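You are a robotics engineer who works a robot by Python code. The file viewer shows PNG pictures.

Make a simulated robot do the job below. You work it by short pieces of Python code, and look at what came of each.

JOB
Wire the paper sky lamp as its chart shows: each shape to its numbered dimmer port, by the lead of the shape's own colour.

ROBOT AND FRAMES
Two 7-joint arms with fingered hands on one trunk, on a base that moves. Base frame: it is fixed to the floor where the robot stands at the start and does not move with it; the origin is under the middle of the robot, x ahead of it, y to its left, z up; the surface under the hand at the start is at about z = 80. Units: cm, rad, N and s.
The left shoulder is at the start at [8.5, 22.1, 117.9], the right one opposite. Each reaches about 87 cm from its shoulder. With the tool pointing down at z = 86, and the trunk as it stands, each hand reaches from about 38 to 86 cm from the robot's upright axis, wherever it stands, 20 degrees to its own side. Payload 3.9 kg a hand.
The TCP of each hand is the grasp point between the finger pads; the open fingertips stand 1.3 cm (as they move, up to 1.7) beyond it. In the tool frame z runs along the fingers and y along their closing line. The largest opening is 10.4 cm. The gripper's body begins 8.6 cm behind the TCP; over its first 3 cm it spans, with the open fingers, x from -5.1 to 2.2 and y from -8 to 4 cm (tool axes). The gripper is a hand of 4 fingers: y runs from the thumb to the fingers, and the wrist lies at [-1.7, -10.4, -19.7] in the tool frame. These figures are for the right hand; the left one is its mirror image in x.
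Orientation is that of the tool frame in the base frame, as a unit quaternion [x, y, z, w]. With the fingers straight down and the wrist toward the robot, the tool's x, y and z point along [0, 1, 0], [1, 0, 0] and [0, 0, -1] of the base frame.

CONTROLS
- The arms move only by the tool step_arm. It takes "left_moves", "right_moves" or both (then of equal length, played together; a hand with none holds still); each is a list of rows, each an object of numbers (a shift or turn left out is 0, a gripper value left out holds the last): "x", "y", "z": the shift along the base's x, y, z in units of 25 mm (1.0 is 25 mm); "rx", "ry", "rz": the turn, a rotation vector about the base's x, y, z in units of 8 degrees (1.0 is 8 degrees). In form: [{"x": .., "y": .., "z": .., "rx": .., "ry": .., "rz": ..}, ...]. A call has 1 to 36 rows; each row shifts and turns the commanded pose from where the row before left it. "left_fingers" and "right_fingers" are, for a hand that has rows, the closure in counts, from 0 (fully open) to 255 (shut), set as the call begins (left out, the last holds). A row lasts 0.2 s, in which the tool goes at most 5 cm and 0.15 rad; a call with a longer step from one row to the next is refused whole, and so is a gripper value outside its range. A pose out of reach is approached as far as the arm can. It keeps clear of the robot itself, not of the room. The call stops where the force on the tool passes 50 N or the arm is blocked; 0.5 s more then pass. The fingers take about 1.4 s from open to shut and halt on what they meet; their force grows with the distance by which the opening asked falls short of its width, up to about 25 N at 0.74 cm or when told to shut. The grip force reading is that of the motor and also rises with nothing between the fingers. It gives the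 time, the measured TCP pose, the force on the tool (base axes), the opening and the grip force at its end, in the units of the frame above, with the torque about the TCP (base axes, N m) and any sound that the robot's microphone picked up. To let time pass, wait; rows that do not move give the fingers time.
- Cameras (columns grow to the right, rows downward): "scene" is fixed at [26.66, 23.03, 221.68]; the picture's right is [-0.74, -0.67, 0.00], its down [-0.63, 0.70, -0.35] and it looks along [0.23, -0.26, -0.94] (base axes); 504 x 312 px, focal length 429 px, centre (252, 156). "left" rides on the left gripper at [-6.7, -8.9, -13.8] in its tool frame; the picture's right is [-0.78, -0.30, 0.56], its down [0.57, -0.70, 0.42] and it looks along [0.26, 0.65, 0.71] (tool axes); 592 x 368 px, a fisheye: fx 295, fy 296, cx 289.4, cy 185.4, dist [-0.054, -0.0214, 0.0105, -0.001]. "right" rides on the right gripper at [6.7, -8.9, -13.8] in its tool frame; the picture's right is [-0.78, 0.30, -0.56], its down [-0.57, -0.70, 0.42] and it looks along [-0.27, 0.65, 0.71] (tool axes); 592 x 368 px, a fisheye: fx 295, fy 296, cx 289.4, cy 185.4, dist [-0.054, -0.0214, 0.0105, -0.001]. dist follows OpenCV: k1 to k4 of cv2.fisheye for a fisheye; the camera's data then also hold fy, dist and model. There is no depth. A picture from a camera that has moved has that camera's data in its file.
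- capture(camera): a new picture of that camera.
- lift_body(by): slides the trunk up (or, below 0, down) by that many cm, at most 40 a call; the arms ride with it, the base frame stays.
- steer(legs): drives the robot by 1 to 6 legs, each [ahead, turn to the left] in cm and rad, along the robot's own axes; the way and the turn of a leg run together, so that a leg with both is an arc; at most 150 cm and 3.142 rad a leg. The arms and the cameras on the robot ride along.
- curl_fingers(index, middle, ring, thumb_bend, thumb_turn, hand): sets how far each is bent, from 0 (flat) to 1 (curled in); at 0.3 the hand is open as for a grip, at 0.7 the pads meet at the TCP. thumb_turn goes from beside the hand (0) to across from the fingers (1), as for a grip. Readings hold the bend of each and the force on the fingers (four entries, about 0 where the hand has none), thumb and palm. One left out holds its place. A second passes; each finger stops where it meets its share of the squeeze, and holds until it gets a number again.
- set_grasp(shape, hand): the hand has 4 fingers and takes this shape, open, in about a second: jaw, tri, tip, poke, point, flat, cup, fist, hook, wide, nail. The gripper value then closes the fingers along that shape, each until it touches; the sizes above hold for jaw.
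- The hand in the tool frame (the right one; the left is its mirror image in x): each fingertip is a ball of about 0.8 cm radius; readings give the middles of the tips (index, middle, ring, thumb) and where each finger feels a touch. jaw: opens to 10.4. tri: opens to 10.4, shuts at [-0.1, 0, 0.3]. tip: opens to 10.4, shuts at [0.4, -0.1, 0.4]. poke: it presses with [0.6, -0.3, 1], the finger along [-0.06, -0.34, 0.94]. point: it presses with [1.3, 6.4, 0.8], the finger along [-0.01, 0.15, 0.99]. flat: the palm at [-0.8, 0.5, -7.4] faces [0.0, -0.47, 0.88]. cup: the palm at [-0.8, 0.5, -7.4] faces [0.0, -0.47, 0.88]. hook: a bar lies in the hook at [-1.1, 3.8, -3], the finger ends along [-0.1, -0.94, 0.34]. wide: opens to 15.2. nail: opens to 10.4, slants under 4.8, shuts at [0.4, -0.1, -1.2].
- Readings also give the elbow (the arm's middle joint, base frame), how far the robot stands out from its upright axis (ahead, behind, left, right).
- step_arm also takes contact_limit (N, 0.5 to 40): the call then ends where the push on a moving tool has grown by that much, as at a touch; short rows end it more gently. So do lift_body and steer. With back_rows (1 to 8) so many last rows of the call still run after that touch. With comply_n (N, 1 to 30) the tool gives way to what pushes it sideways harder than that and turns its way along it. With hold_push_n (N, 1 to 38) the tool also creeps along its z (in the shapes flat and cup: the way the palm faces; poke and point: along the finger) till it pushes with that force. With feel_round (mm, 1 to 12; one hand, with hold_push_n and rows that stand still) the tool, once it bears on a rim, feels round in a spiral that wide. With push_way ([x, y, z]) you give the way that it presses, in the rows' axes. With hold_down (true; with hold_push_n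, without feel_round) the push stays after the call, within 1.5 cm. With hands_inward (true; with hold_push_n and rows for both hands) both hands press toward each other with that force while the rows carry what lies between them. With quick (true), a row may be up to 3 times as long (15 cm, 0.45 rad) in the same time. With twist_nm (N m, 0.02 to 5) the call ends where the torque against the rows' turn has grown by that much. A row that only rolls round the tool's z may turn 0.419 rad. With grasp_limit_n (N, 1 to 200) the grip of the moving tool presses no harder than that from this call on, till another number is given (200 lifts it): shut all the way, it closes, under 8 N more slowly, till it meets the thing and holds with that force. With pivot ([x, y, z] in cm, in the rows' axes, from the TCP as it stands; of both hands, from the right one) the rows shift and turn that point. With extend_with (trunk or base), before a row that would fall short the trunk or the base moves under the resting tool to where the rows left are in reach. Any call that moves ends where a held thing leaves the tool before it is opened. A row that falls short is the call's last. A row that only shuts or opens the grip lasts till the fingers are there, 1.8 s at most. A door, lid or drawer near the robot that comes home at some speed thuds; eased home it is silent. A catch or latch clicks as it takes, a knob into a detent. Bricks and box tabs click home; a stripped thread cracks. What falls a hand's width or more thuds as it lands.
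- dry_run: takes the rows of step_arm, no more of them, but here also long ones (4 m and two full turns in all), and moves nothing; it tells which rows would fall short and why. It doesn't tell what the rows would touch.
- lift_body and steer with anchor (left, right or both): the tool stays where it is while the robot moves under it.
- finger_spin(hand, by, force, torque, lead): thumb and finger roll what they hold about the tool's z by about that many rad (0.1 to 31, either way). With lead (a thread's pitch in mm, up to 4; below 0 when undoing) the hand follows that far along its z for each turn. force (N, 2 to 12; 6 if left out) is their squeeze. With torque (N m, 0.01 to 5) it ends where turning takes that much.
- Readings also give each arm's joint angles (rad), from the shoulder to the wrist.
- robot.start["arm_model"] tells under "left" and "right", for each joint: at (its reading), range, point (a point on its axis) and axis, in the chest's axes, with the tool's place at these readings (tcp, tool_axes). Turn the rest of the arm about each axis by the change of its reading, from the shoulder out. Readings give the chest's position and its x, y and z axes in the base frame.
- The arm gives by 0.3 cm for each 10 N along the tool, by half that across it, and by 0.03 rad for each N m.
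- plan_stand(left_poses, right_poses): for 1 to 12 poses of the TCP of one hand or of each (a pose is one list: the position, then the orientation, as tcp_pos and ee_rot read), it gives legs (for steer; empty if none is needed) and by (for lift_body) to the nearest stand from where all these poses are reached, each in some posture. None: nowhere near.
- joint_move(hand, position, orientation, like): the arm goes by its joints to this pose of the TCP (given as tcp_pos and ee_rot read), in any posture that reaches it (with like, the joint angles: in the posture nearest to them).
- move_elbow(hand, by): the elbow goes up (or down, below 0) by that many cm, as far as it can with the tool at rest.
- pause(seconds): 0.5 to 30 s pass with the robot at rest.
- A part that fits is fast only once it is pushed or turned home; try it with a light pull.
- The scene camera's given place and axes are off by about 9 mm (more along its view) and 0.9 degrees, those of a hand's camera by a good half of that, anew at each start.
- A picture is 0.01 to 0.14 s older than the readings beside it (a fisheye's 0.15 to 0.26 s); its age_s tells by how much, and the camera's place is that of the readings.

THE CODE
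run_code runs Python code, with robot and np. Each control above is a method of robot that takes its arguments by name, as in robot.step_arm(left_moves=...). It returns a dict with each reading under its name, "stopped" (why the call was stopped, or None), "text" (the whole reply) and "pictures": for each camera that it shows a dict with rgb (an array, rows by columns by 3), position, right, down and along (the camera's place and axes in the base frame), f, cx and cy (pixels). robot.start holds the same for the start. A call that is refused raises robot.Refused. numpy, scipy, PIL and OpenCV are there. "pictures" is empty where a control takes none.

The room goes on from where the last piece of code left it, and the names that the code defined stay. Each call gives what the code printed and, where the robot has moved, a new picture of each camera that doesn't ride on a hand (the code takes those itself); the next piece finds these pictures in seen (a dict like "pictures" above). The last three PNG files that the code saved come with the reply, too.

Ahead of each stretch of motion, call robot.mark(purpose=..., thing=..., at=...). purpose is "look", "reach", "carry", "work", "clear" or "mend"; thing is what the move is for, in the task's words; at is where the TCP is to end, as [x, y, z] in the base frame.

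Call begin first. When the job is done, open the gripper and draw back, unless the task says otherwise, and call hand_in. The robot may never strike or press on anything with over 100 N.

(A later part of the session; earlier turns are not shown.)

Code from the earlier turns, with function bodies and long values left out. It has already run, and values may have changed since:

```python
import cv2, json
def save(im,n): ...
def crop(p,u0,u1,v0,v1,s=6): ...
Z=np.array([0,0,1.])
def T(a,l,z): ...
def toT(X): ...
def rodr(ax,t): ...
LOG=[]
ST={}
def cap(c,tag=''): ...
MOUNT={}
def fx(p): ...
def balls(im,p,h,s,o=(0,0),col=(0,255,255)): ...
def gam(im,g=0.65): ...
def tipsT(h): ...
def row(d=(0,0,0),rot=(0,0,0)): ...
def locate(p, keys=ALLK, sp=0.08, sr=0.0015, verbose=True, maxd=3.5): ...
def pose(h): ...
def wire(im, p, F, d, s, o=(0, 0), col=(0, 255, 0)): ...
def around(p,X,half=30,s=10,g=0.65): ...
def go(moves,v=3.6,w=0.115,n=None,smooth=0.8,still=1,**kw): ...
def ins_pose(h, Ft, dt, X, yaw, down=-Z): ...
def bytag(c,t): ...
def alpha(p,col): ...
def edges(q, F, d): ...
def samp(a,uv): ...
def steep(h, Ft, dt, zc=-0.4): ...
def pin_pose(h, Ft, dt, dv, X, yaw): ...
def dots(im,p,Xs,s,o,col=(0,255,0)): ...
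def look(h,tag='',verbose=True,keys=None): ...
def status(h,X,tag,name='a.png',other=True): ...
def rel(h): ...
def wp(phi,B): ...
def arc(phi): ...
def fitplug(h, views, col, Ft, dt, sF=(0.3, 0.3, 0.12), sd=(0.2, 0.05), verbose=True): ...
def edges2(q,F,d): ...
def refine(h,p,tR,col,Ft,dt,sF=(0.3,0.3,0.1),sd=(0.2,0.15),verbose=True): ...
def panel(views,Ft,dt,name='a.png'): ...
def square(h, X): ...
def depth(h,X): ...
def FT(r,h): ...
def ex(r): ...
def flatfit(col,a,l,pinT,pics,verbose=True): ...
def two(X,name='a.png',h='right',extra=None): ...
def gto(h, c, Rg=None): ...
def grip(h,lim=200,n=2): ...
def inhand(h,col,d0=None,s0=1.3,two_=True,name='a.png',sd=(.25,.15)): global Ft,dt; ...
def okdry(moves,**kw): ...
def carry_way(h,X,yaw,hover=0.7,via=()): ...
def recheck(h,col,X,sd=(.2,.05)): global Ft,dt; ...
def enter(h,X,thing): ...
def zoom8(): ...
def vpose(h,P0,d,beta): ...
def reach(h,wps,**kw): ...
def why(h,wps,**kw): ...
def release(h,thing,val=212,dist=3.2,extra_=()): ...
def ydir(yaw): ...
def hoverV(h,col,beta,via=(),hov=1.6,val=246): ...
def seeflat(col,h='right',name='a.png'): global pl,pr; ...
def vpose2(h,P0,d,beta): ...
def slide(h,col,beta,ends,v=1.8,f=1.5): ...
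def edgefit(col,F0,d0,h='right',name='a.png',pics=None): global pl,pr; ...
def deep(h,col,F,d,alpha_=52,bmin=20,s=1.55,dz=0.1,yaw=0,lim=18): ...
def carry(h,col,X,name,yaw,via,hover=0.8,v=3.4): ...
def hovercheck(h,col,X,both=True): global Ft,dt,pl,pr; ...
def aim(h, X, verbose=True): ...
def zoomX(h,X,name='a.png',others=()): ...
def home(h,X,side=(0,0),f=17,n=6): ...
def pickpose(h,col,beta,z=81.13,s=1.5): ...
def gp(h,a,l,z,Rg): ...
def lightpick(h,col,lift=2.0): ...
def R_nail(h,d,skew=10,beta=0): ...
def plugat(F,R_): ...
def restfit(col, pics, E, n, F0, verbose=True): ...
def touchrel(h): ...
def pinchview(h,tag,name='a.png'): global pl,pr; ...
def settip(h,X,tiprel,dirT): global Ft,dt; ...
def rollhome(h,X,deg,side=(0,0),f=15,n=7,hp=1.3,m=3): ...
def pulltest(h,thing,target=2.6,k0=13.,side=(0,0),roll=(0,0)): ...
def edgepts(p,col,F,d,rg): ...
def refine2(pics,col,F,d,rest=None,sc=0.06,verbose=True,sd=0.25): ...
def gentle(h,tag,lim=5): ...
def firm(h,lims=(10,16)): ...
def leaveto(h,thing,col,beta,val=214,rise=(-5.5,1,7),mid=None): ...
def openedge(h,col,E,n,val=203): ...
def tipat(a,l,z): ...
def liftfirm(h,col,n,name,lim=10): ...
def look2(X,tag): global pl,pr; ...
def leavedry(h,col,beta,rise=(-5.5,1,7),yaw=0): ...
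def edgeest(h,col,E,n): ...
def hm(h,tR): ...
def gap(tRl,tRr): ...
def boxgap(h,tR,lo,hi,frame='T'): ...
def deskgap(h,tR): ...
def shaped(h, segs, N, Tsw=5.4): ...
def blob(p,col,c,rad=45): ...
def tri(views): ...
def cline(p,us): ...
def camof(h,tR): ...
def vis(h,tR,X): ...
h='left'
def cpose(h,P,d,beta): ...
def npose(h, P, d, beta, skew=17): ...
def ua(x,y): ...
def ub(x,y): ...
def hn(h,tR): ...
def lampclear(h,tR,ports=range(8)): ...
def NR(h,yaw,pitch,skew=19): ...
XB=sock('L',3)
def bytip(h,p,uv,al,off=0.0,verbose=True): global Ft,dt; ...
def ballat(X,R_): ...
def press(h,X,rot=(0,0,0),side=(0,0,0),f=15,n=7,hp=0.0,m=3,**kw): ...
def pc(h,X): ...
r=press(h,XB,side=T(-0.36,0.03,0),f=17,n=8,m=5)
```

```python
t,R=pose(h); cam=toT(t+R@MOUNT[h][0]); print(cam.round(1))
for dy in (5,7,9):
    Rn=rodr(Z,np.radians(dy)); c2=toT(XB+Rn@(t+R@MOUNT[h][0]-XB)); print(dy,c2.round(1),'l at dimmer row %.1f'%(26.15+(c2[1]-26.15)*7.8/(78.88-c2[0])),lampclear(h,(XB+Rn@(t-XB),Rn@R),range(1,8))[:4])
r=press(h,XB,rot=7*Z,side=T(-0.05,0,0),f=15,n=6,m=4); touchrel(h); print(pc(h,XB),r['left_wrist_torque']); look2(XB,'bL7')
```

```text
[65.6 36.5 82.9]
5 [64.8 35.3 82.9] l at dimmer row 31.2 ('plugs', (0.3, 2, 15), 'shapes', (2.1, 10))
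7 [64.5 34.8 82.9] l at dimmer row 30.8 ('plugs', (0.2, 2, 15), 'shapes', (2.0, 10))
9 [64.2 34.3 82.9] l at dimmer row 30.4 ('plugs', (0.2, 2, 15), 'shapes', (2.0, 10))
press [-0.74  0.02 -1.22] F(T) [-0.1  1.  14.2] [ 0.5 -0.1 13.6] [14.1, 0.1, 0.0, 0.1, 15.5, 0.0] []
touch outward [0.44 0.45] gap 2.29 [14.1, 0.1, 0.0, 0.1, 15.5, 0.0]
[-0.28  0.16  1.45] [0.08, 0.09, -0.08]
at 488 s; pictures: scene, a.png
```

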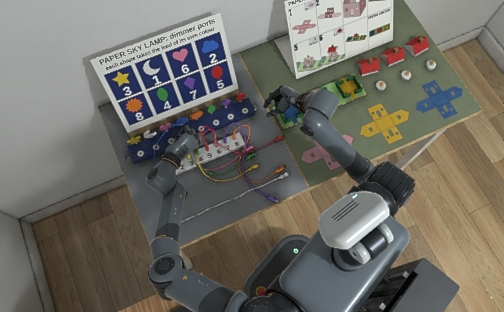

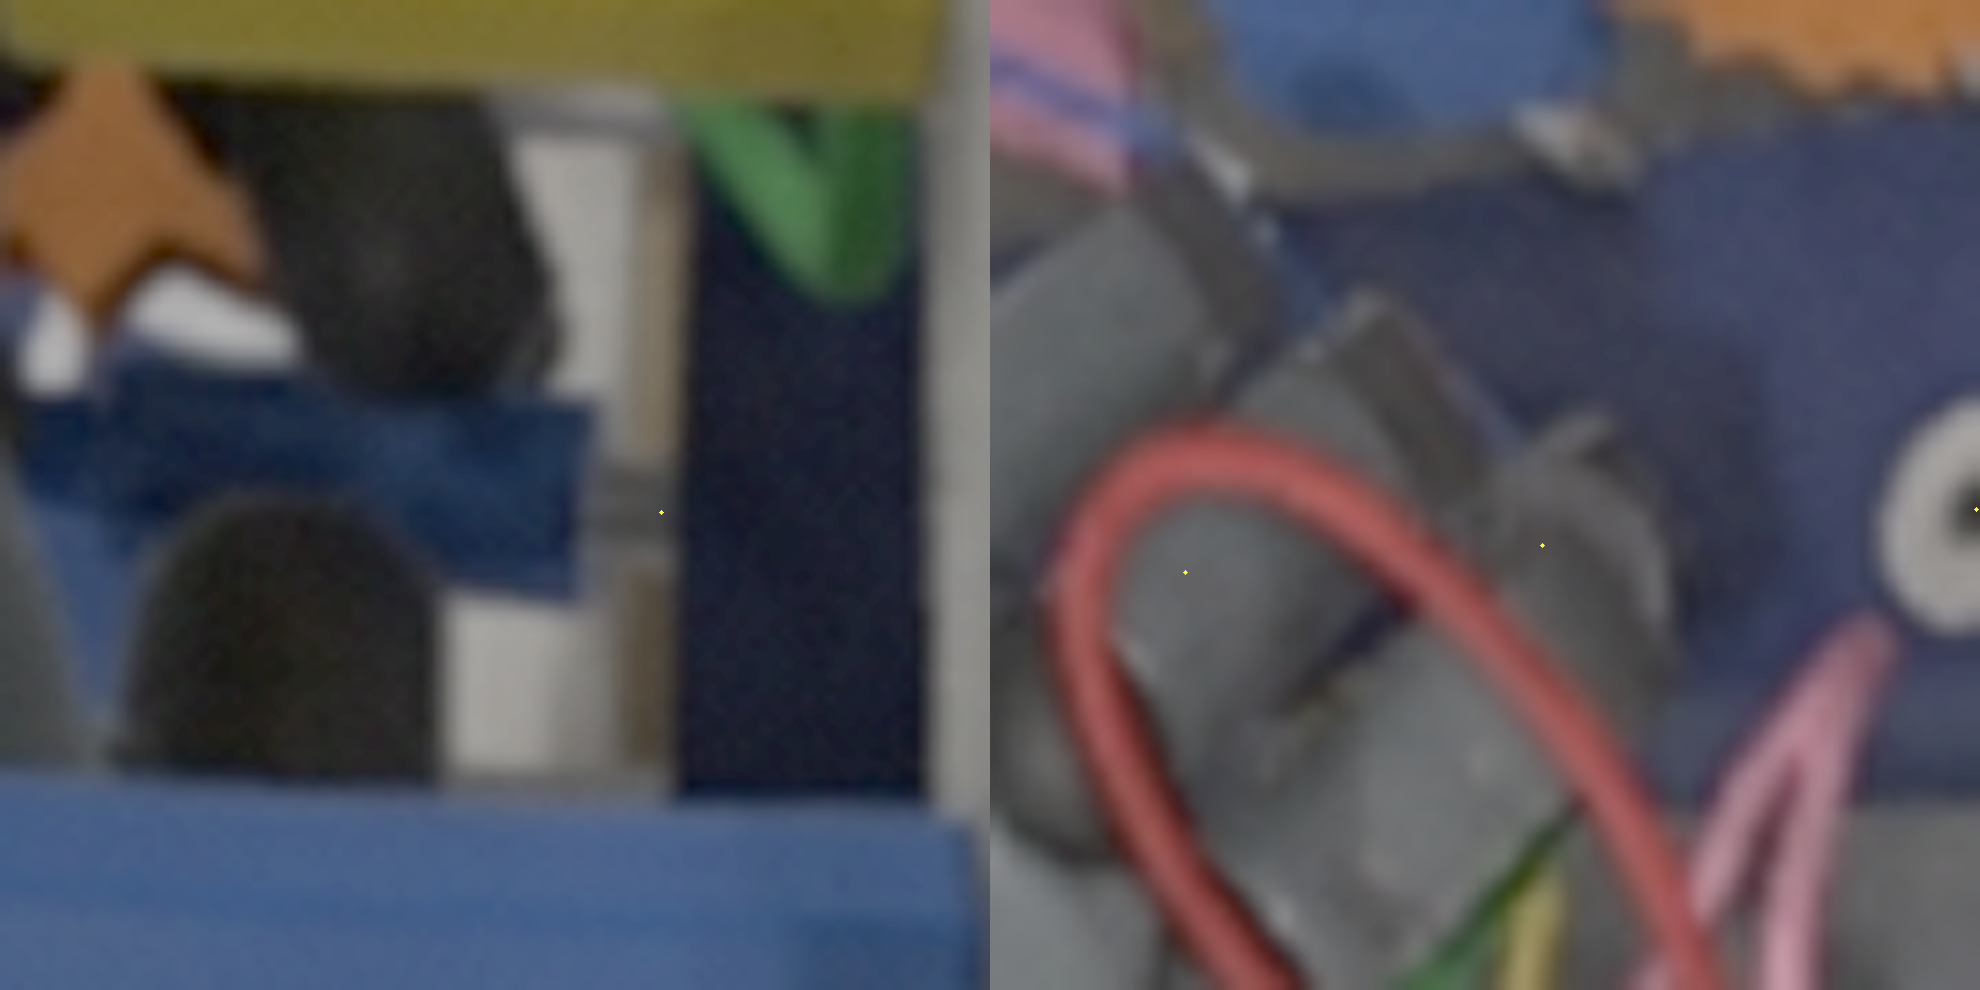

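```python
print(ST['text'] if 'text' in ST else ST.keys())
ps=cap('scene','s'); pl=look('left','c1',verbose=False); pr=look('right','c1',verbose=False)
save(cv2.resize(ps['rgb'],None,fx=3,fy=3,interpolation=cv2.INTER_CUBIC),'s.png')
save(cv2.resize(gam(pl['rgb']),None,fx=2.5,fy=2.5,interpolation=cv2.INTER_CUBIC),'l.png')
save(cv2.resize(gam(pr['rgb']),None,fx=2.5,fy=2.5,interpolation=cv2.INTER_CUBIC),'r.png')
```

```text
time_s: 488.1
left_tcp_pos: [83.45, -7.68, 84.19]
left_ee_rot: [0.867, -0.09, 0.424, 0.247]
left_wrist_force: [0.4, -0.3, 13.6]
left_mean force: [0.27, 0.93, 14.16]
left_wrist_torque: [0.08, 0.09, -0.08]
left_gripper_width: 0.0
left_grip_force: 10.8
left_shape: nail
left_bend: [0.76, 1.0, 1.0, 0.5, 1.0]
left_finger forces: [14.1, 0.1, 0.0, 0.1, 15.5, 0.0]
left_fingertips: [[-0.83, 0.58, -1.15], [1.09, -0.23, -5.7], [3.06, -0.37, -6.42], [0.63, -1.18, -1.34]]
left_touch: [[-0.43, 0.16, -0.74], -, -, [0.21, -0.79, -0.79]]
left_joint angles: [1.04, 0.508, -1.578, 1.054, 0.504, 0.524, -0.206]
left_elbow: [48.98, 29.15, 107.11]
right_tcp_pos: [63.8, -27.88, 96.09]
right_ee_rot: [0.872, 0.332, 0.279, -0.228]
right_wrist_force: [0.0, -0.8, 0.4]
right_mean force: [-0.36, -0.01, 0.07]
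right_wrist_torque: [0.02, -0.02, -0.01]
right_gripper_width: 1.48
right_grip_force: 0.0
right_shape: tip
right_bend: [0.64, 0.93, 0.95, 0.64, 1.0]
right_finger forces: [0.0, 0.1, 0.0, 0.0, 0.0, 0.1]
right_fingertips: [[0.77, 1.49, 0.56], [-1.11, -0.39, -4.6], [-2.97, -0.68, -5.44], [0.01, -1.73, 0.25]]
right_joint angles: [-0.15, 0.337, 0.072, 2.429, 0.356, -1.489, 1.269]
right_elbow: [20.3, -32.25, 91.9]
left joints allow a turn about the tool's z of: [2.967, -1.396]
trunk travel left (down, up): [-64.4, 29.6]
robot x, y, heading: [15.39, -0.3, -0.007]
stands out: [70.3, 23.5, 36.9, 38.5]
chest position: [14.99, 0.06, 119.16]
chest axes: [[1.0, -0.0018, 0.0017], [0.0018, 1.0, -0.0003], [-0.0017, 0.0003, 1.0]]
stops so far: 1
at 488 s; pictures: s.png, l.png, r.png
```

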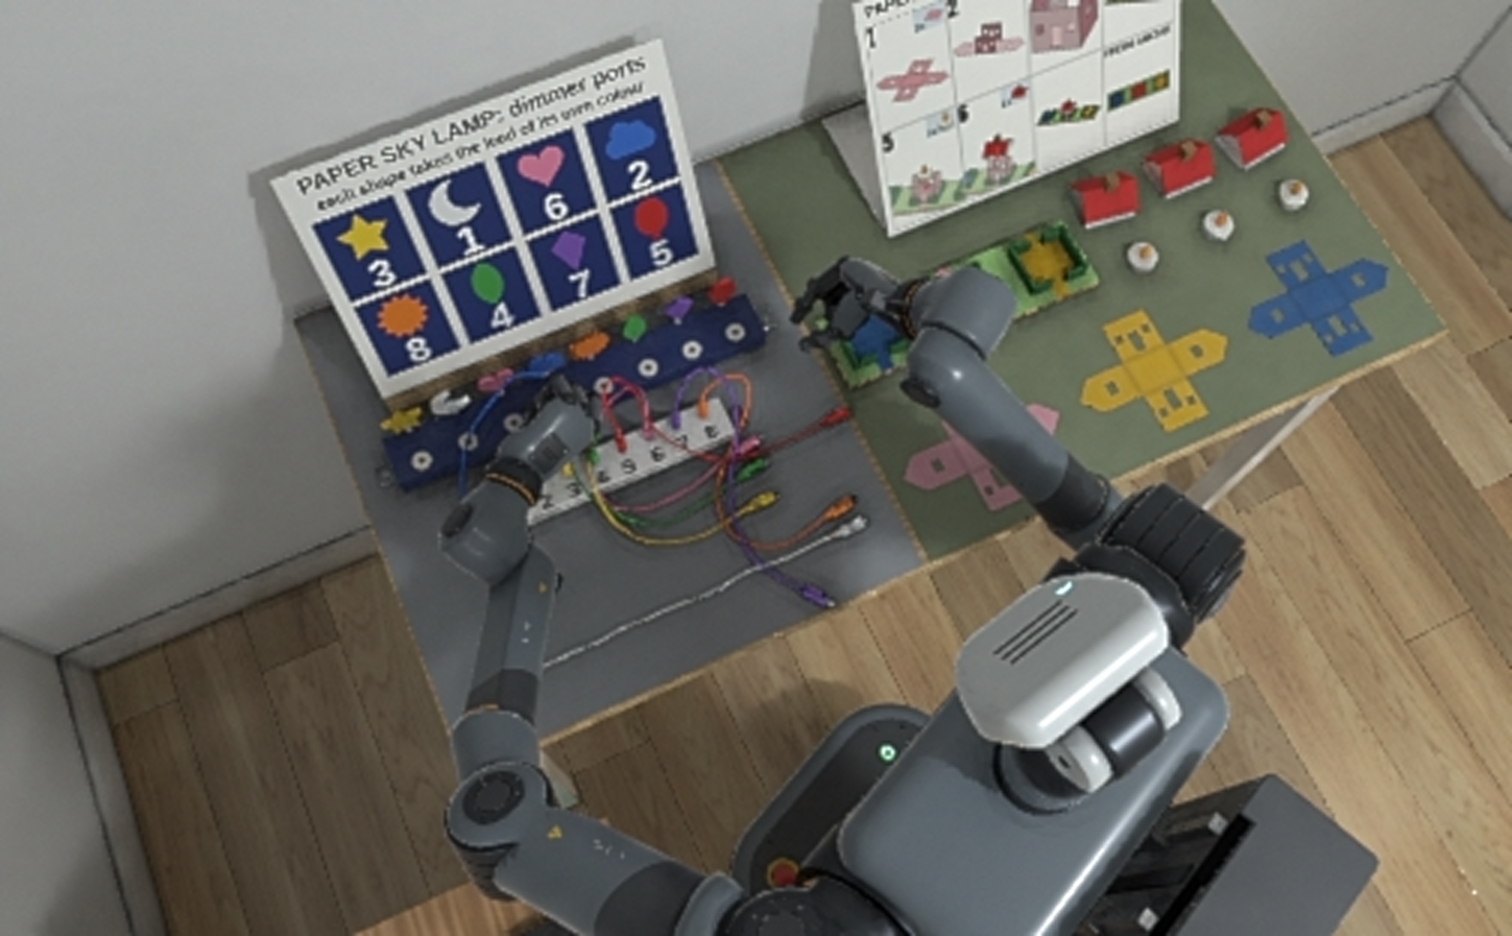

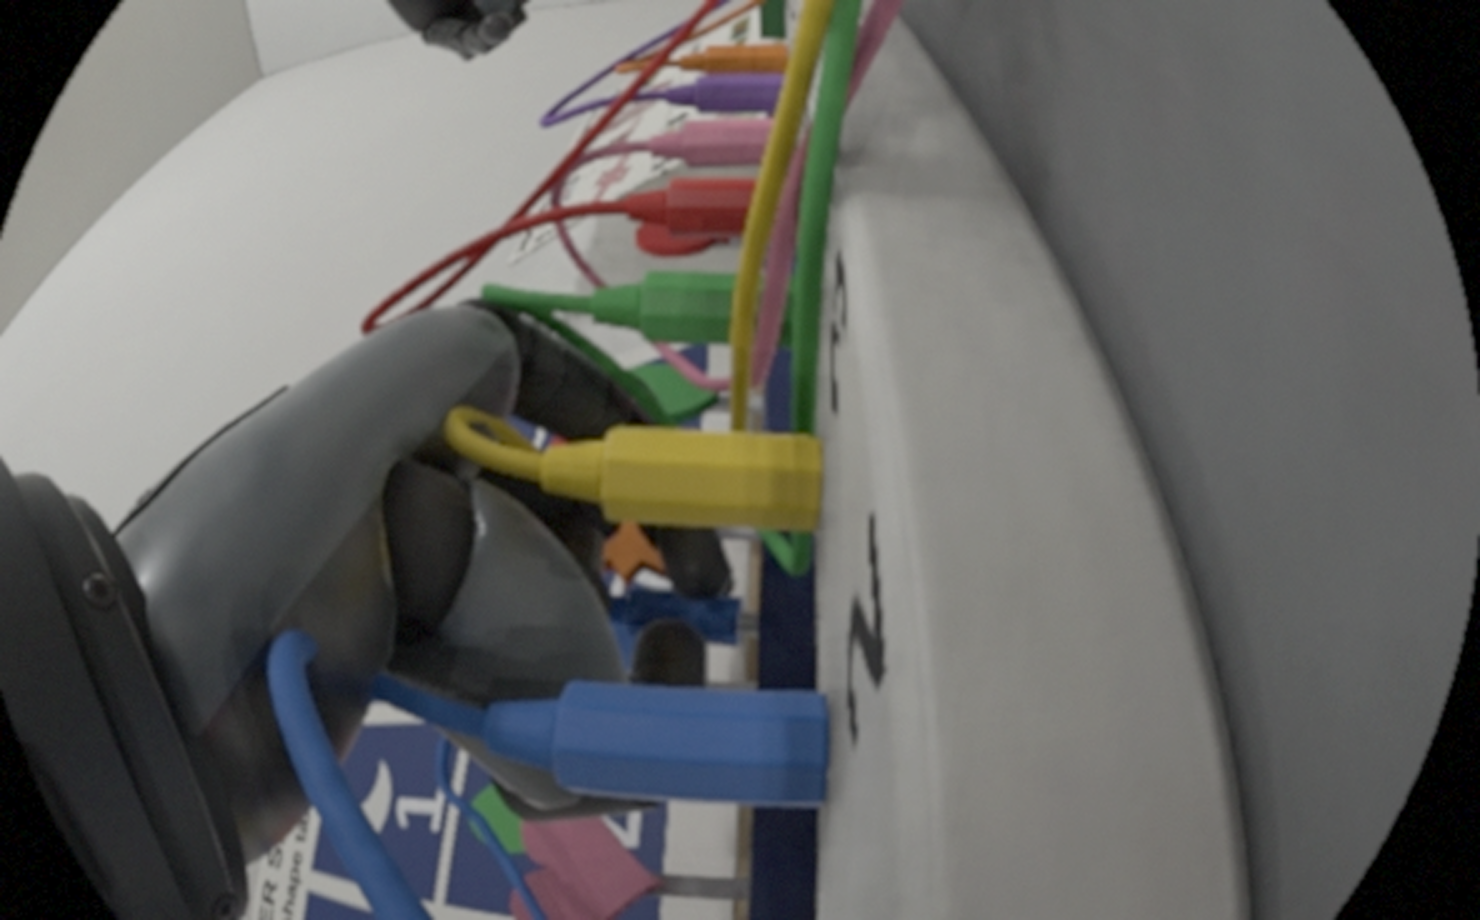

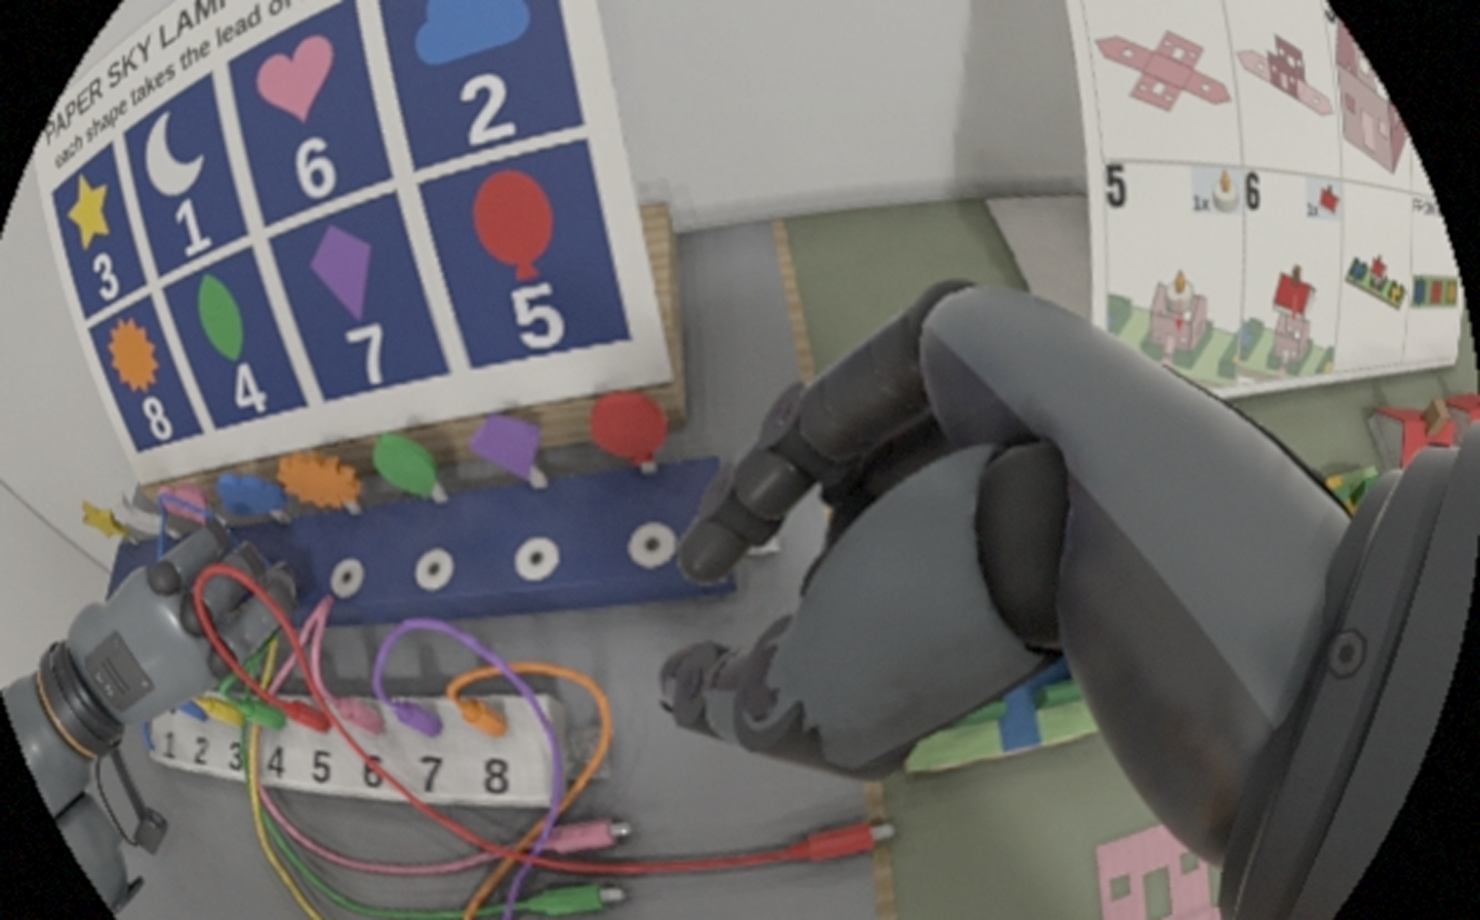

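```python
a=np.rot90(gam(crop(pl,230,320,205,295,11),0.5),-1).copy()
b,o,s=gam(crop(pl,230,320,205,295,11),0.5).copy(),(230,205),11
b=wire(b,pl,XB+0.5*Z,-Z,s,o); b=balls(b,pl,'left',s,o)
b=np.rot90(b,-1).copy()
save(np.concatenate([a,b],1),'a.png')
print(tipsT('left').round(2), toT(XB), pc('left',XB))
print(len(pl['ob']), toT(fx(pl)['position']))
t,R=pose('left'); print(toT(R.T).round(3))
for L in LOG[-12:]:
    print(L.get('time_s'), np.round(toT(np.array(L['left_tcp_pos'])),2), np.round(toT(np.array(L['left_wrist_force'])),1), L['left_wrist_torque'], L['left_finger forces'], L['left_fingertips'][0], L['left_fingertips'][3], L.get('left_touch'))
```

```text
[[78.26 25.13 84.33]
 [75.53 27.32 87.9 ]
 [76.01 28.17 89.76]
 [78.9  27.24 84.95]] [78.90679868 26.15618198 83.19874521] [-0.33  0.03  1.44]
0 [64.08861234 34.43834316 83.00171094]
[[ 0.553  0.294  0.78 ]
 [ 0.004 -0.936  0.351]
 [ 0.833 -0.191 -0.519]]
465.3 [59.12 40.31 91.27] [-1.4 -0.5  0.7] [-0.01, 0.0, 0.02] [8.1, 0.0, 0.0, 0.0, 8.4, 0.1] [-0.8, 0.7, -1.12] [0.0, -1.45, -1.28] [[-0.41, 0.12, -0.85], None, None, [-0.2, -0.71, -0.76]]
468.3 [59.25 40.2  91.21] [ 0.1  0.6 -0.7] [0.01, 0.01, 0.01] [8.0, 0.1, 0.0, 0.0, 8.3, 0.0] [-0.8, 0.7, -1.12] [0.0, -1.45, -1.28] [[-0.33, 0.18, -0.72], None, None, [-0.2, -0.73, -0.83]]
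472.4 [80.56 25.02 90.62] [-0.3  0.6 -0.4] [-0.01, -0.01, 0.0] [9.3, 0.0, 0.1, 0.0, 9.2, 0.1] [-0.77, 0.63, -1.08] [0.0, -1.45, -1.28] [[-0.35, 0.19, -0.7], None, None, [-0.35, -0.73, -0.75]]
475.0 [80.32 25.5  86.18] [0.2 0.3 0.2] [0.01, 0.02, 0.01] [9.3, 0.1, 0.0, 0.1, 9.3, 0.0] [-0.77, 0.63, -1.08] [0.0, -1.45, -1.28] [[-0.41, 0.22, -0.77], None, None, [-0.29, -0.82, -0.73]]
476.7 [80.2  25.36 85.07] [1.2 0.3 2.8] [0.06, 0.05, 0.01] [17.3, 0.1, 0.0, 0.0, 17.2, 0.0] [-0.77, 0.63, -1.08] [0.23, -1.25, -1.28] [[-0.39, 0.08, -0.75], None, None, [-0.19, -0.79, -0.73]]
478.6 [79.86 25.37 84.96] [ 2.4 -1.8  2.9] [0.06, 0.07, 0.04] [20.5, 0.0, 0.0, 0.0, 20.1, 0.0] [-0.81, 0.52, -1.17] [0.39, -1.17, -1.28] [[-0.44, 0.09, -0.77], None, None, [-0.06, -0.74, -0.64]]
480.2 [79.79 25.84 84.75] [ 3.1 -1.6  6.6] [0.02, 0.09, 0.0] [13.4, 0.0, 0.0, 0.1, 13.4, 0.0] [-0.81, 0.52, -1.17] [0.44, -1.2, -1.22] [[-0.4, 0.14, -0.82], None, None, [0.13, -0.64, -0.76]]
482.1 [79.75 25.76 84.58] [ 0.8 -1.3 13.6] [0.11, 0.17, 0.0] [14.8, 0.0, 0.0, 0.1, 13.7, 0.1] [-0.81, 0.52, -1.17] [0.47, -1.13, -1.37] [[-0.42, 0.11, -0.74], None, None, [0.1, -0.73, -0.8]]
483.4 [79.74 25.66 84.42] [-2.5  0.1 15.1] [0.16, 0.16, 0.0] [15.4, 0.0, 0.0, 0.0, 14.9, 0.1] [-0.8, 0.51, -1.25] [0.47, -1.13, -1.37] [[-0.41, 0.08, -0.85], None, None, [0.22, -0.67, -0.87]]
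484.9 [79.84 25.7  84.36] [-4.6 -0.7 16.4] [0.14, 0.15, 0.05] [17.3, 0.0, 0.1, 0.0, 15.4, 0.1] [-0.8, 0.51, -1.25] [0.48, -1.2, -1.35] [[-0.4, 0.1, -0.8], None, None, [0.17, -0.71, -0.86]]
486.6 [79.68 25.66 84.19] [ 0.8 -0.9 15.9] [0.15, 0.15, 0.06] [14.1, 0.1, 0.1, 0.1, 15.2, 0.0] [-0.8, 0.51, -1.25] [0.48, -1.2, -1.35] [[-0.35, 0.05, -0.85], None, None, [0.21, -0.68, -0.8]]
488.1 [79.73 25.82 84.19] [ 0.5 -0.1 13.6] [0.08, 0.09, -0.08] [14.1, 0.1, 0.0, 0.1, 15.5, 0.0] [-0.83, 0.58, -1.15] [0.63, -1.18, -1.34] [[-0.43, 0.16, -0.74], None, None, [0.21, -0.79, -0.79]]
at 488 s; pictures: a.png
```

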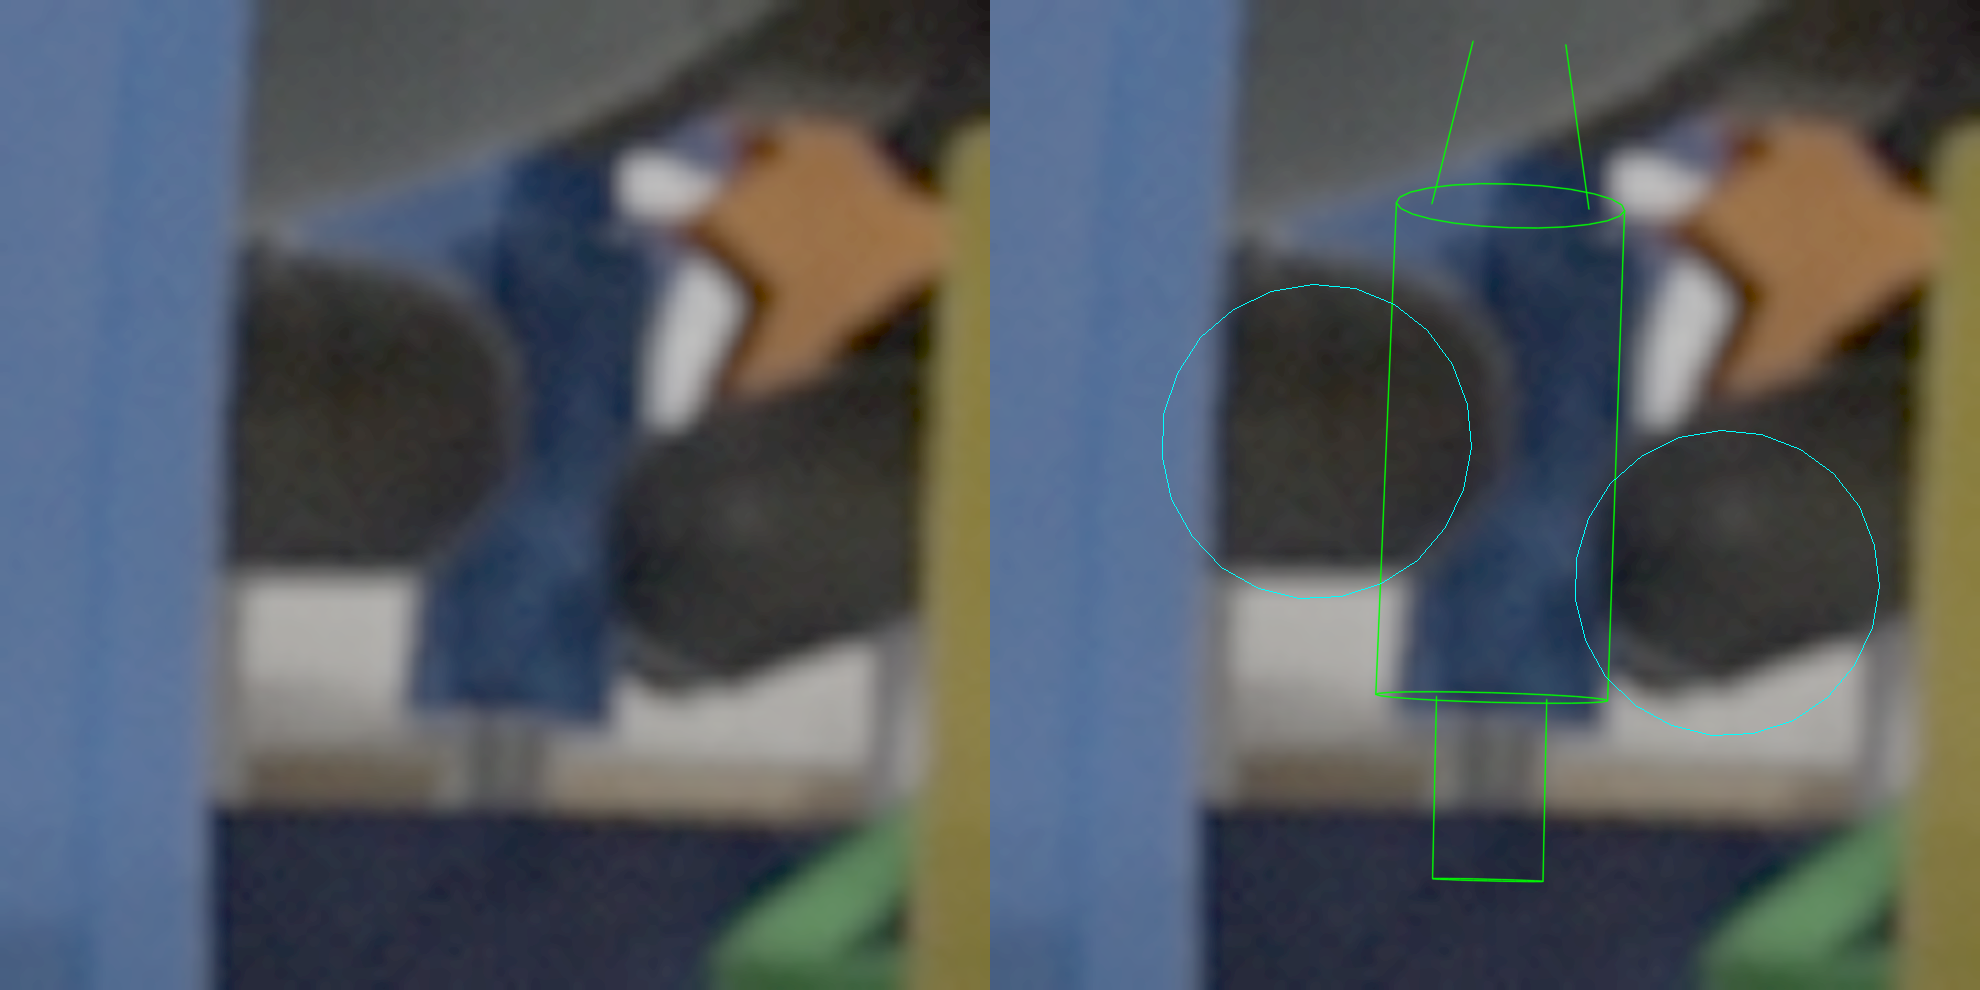

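```python
h='left'
t,R=pose(h); robot.mark(purpose='work',thing='blue lead plug into the cloud socket',at=(t-0.5*Z).round(1).tolist())
r=press(h,XB,rot=T(-0.87,0.49,0)*6,f=13,hp=-0.2,n=7,m=4)
print(pc(h,XB),tipsT(h)[[0,3]].round(2),r['left_wrist_torque'])
pl=look('left','c2',verbose=False)
def rz(p,X,h,half=45,s=11,g=0.5,out=0.0):
    a,o,s=around(p,X+1.0*Z,half,s,g); b=balls(wire(a.copy(),p,X+out*Z,-Z,s,o),p,h,s,o)
    k=-1 if p['cam']=='left' else 1
    save(np.concatenate([np.rot90(a,k),np.rot90(b,k)],1),'a.png')
rz(pl,XB,h)
```

```text
press [-0.83 -0.24 -1.41] F(T) [-0.   0.5 11.9] [-0.3  1.  12.3] [14.4, 0.0, 0.0, 0.0, 15.4, 0.0] []
[-0.23  0.13  1.21] [[78.34 25.21 84.21]
 [79.01 27.37 84.6 ]] [0.18, 0.1, 0.0]
at 490 s; pictures: scene, a.png
```

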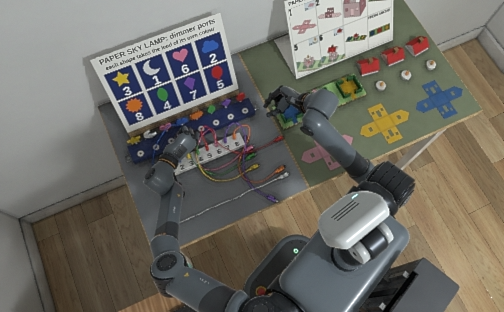

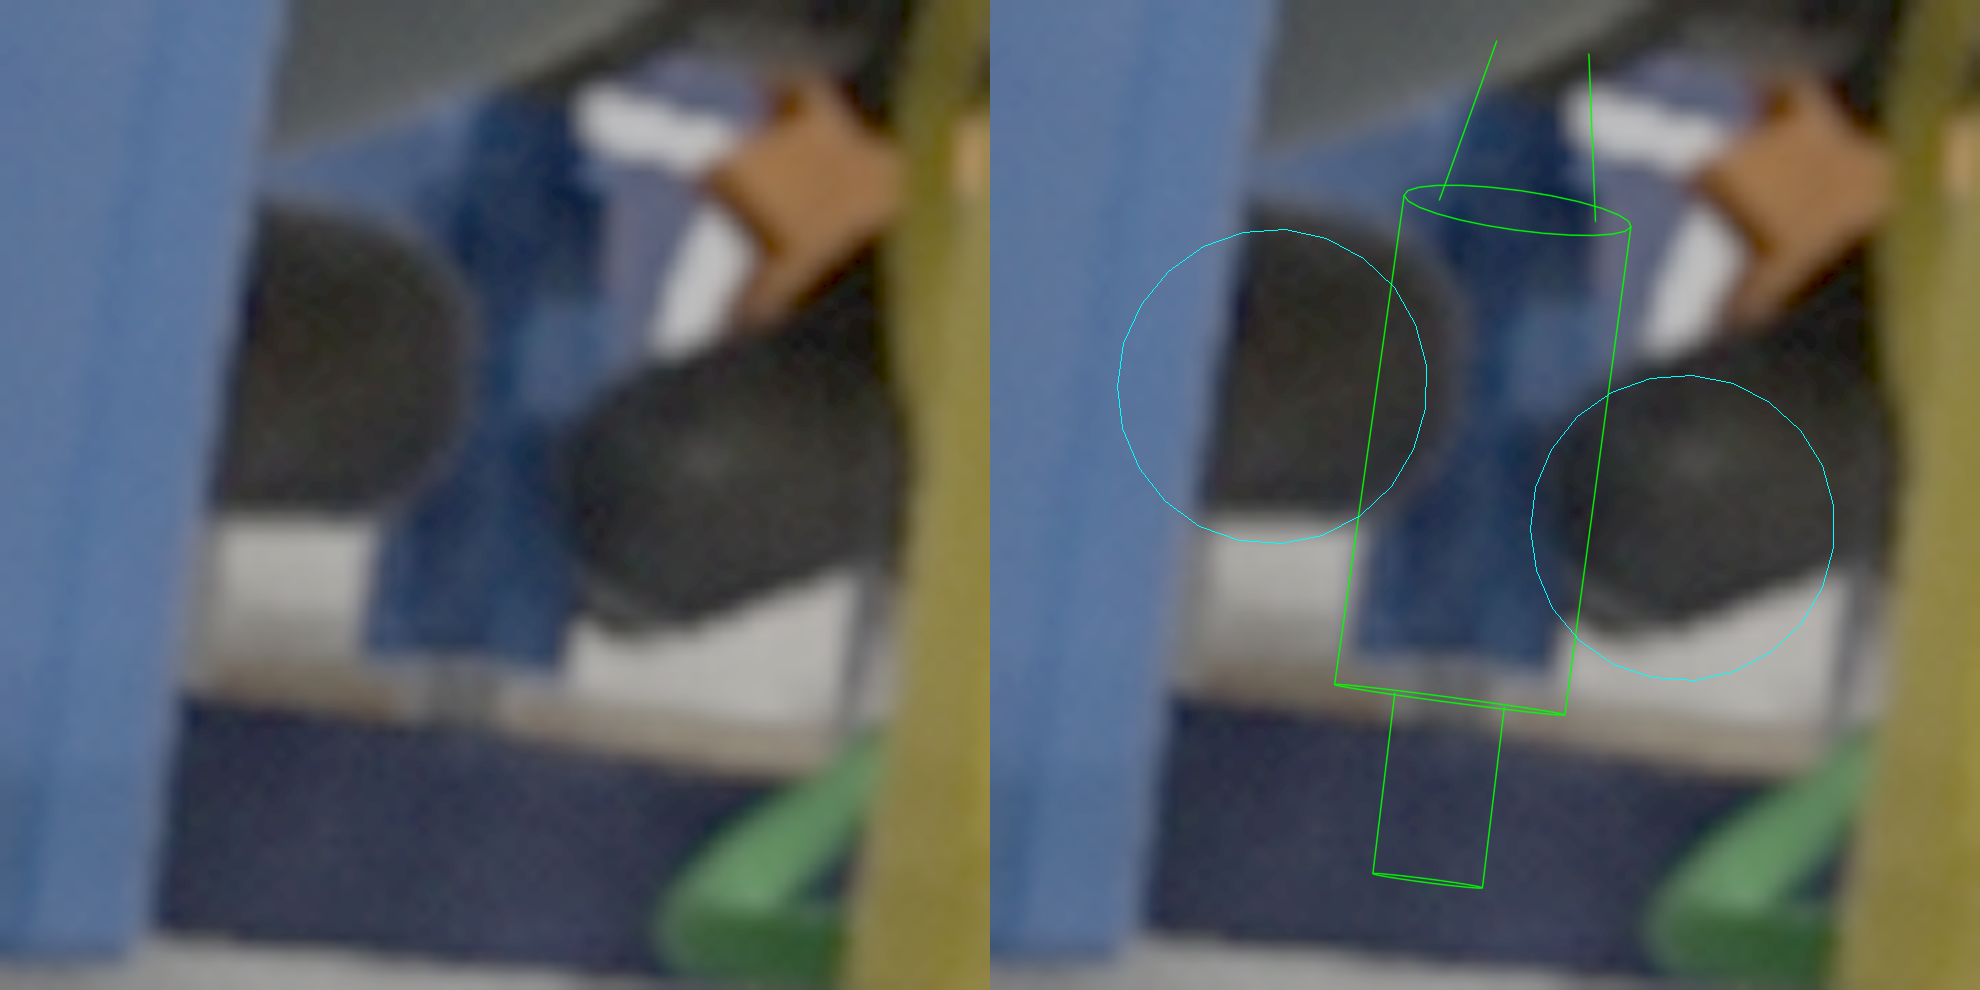

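```python
for i,L in enumerate(LOG):
    tx=L.get('text','')
    if any(k in tx.lower() for k in ('click','snap','sound')):
        for M in LOG[i-2:i+1]:
            hh='left' if abs(M['left_wrist_force'][2])>abs(M['right_wrist_force'][2]) else 'right'
            print(M['time_s'],hh,np.round(toT(np.array(M[hh+'_tcp_pos'])),2),np.round(toT(np.array(M[hh+'_wrist_force'])),1),M[hh+'_finger forces'][0],[l for l in M['text'].split('\n') if 'sound' in l.lower() or 'click' in l.lower() or 'snap' in l.lower()])
        print()
```

```text
59.8 right [71.19 11.8  84.78] [ 0.5 -1.1 10.1] 20.3 []
61.5 right [71.03 11.7  84.66] [-1.1 -2.1 17.2] 20.8 []
62.9 right [70.94 11.64 84.21] [-1.1 -3.1 17.2] 22.0 ['heard: snap']

105.5 right [71.07 14.07 86.1 ] [0.4 0.4 0.5] 10.4 []
109.1 right [70.88 14.11 85.23] [ 0.2 -0.5  0.7] 10.8 []
120.9 right [70.87 14.05 83.7 ] [-1.8 -1.3  5.6] 11.8 ['heard: snap']

144.3 right [71.07 11.55 86.42] [0.6 1.  0.5] 18.0 []
146.4 right [70.96 11.73 85.02] [ 0.1 -0.6  2.3] 18.1 []
147.9 right [71.08 11.73 84.15] [ 0.8  0.4 12.7] 18.7 ['heard: snap']

171.9 right [70.89 18.41 85.88] [ 0.2 -0.1  0.5] 20.9 []
173.7 right [70.94 18.65 85.01] [ 1.  -1.1  2.5] 21.6 []
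175.3 right [70.87 18.49 84.12] [-0.4 -1.1 11.8] 21.9 ['heard: snap']

250.4 right [70.75 22.07 84.53] [ 0.1  1.5 14.1] 17.1 []
251.9 right [70.48 21.93 84.33] [ 0.   3.3 16.5] 18.1 []
253.5 right [70.78 21.61 83.82] [ 0.2  1.2 15.2] 18.3 ['heard: snap']

279.3 left [57.3  64.23 90.76] [ 0.2 -0.1  0.6] 0.0 []
280.5 right [70.67 25.09 84.55] [-1.5 -0.9  5. ] 18.4 []
282.0 right [70.77 25.07 83.84] [-0.9  2.2 10.9] 16.4 ['heard: snap']

326.4 right [70.89 29.16 84.81] [0.1 0.1 4.3] 13.6 []
327.9 right [70.96 28.64 84.7 ] [-1.7 -1.8  4.9] 13.9 []
329.8 right [70.8  28.65 84.11] [-0.5  0.3  7.1] 12.8 ['heard: snap']

417.8 right [70.86 32.06 84.91] [-0.5  0.7  2. ] 10.4 []
418.3 right [70.89 32.06 84.87] [-0.4  0.8  3.3] 12.4 []
420.5 right [71.02 31.97 84.11] [-0.3  1.   7.7] 13.4 ['heard: snap']
at 490 s; pictures: none, as the robot has not moved
```

```python
r=press(h,XB,side=T(-0.12,0.05,0),f=14,n=6,m=3)
print(pc(h,XB),tipsT(h)[[0,3]].round(2),r['left_wrist_torque'])
pl=look('left','c3',verbose=False); rz(pl,XB,h)
```

```text
press [-0.87 -0.05 -1.52] F(T) [ 1.3  0.  13. ] [ 1.9  1.  13.8] [13.7, 0.0, 0.1, 0.0, 15.2, 0.0] ['heard: snap']
[-0.27  0.32  1.1 ] [[78.3  25.4  84.1 ]
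 [78.97 27.56 84.49]] [0.22, 0.17, 0.06]
at 491 s; pictures: scene, a.png
```

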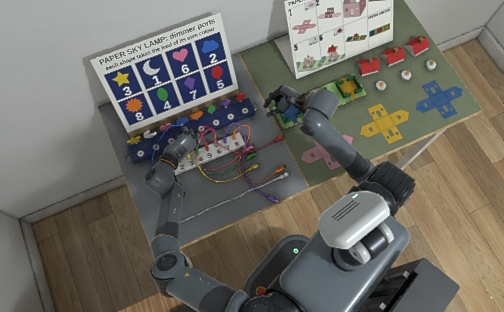

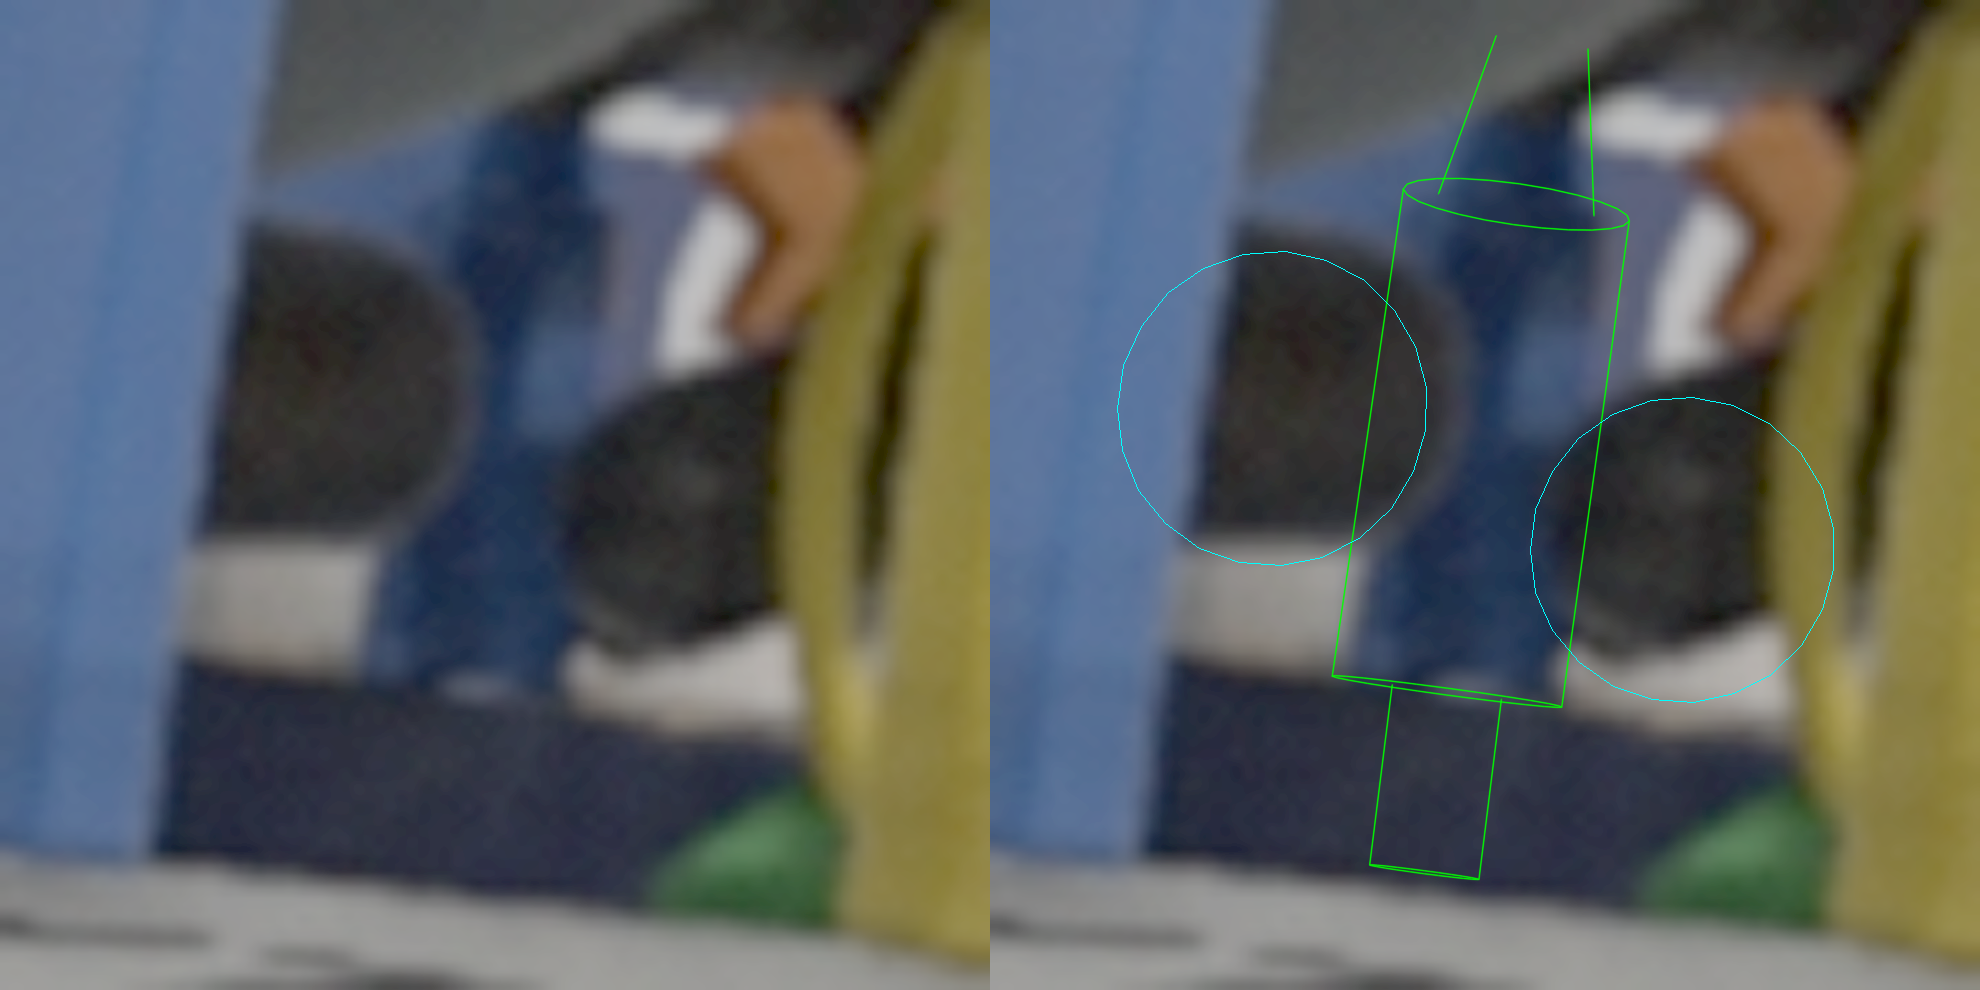

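```python
pl=look('left','c4',verbose=False); a,o,s=around(pl,XB+1.0*Z,45,11,0.5)
F=pulltest(h,'blue lead plug in the cloud socket',k0=22.)
pl=look('left','c5',verbose=False); b,o,s=around(pl,XB+1.0*Z,45,11,0.5)
save(np.concatenate([np.rot90(a,-1),np.rot90(b,-1)],1),'a.png'); print(pc(h,XB),ST['left_finger forces'])
```

```text
up 0.63 [-0.3 -0.6  3.2] z 83.82 ['stops so far: 1']
up 0.89 [-0.7 -0.1  0.5] z 84.08 ['stops so far: 1']
up 1.03 [-0.9 -0.1 -1.3] z 84.18 ['stops so far: 1']
up 1.09 [-1.6 -0.2 -2.9] z 84.18 ['stops so far: 1']
[-0.44  0.22  1.25] [14.8, 0.0, 0.0, 0.1, 13.5, 0.0]
at 496 s; pictures: scene, a.png
```

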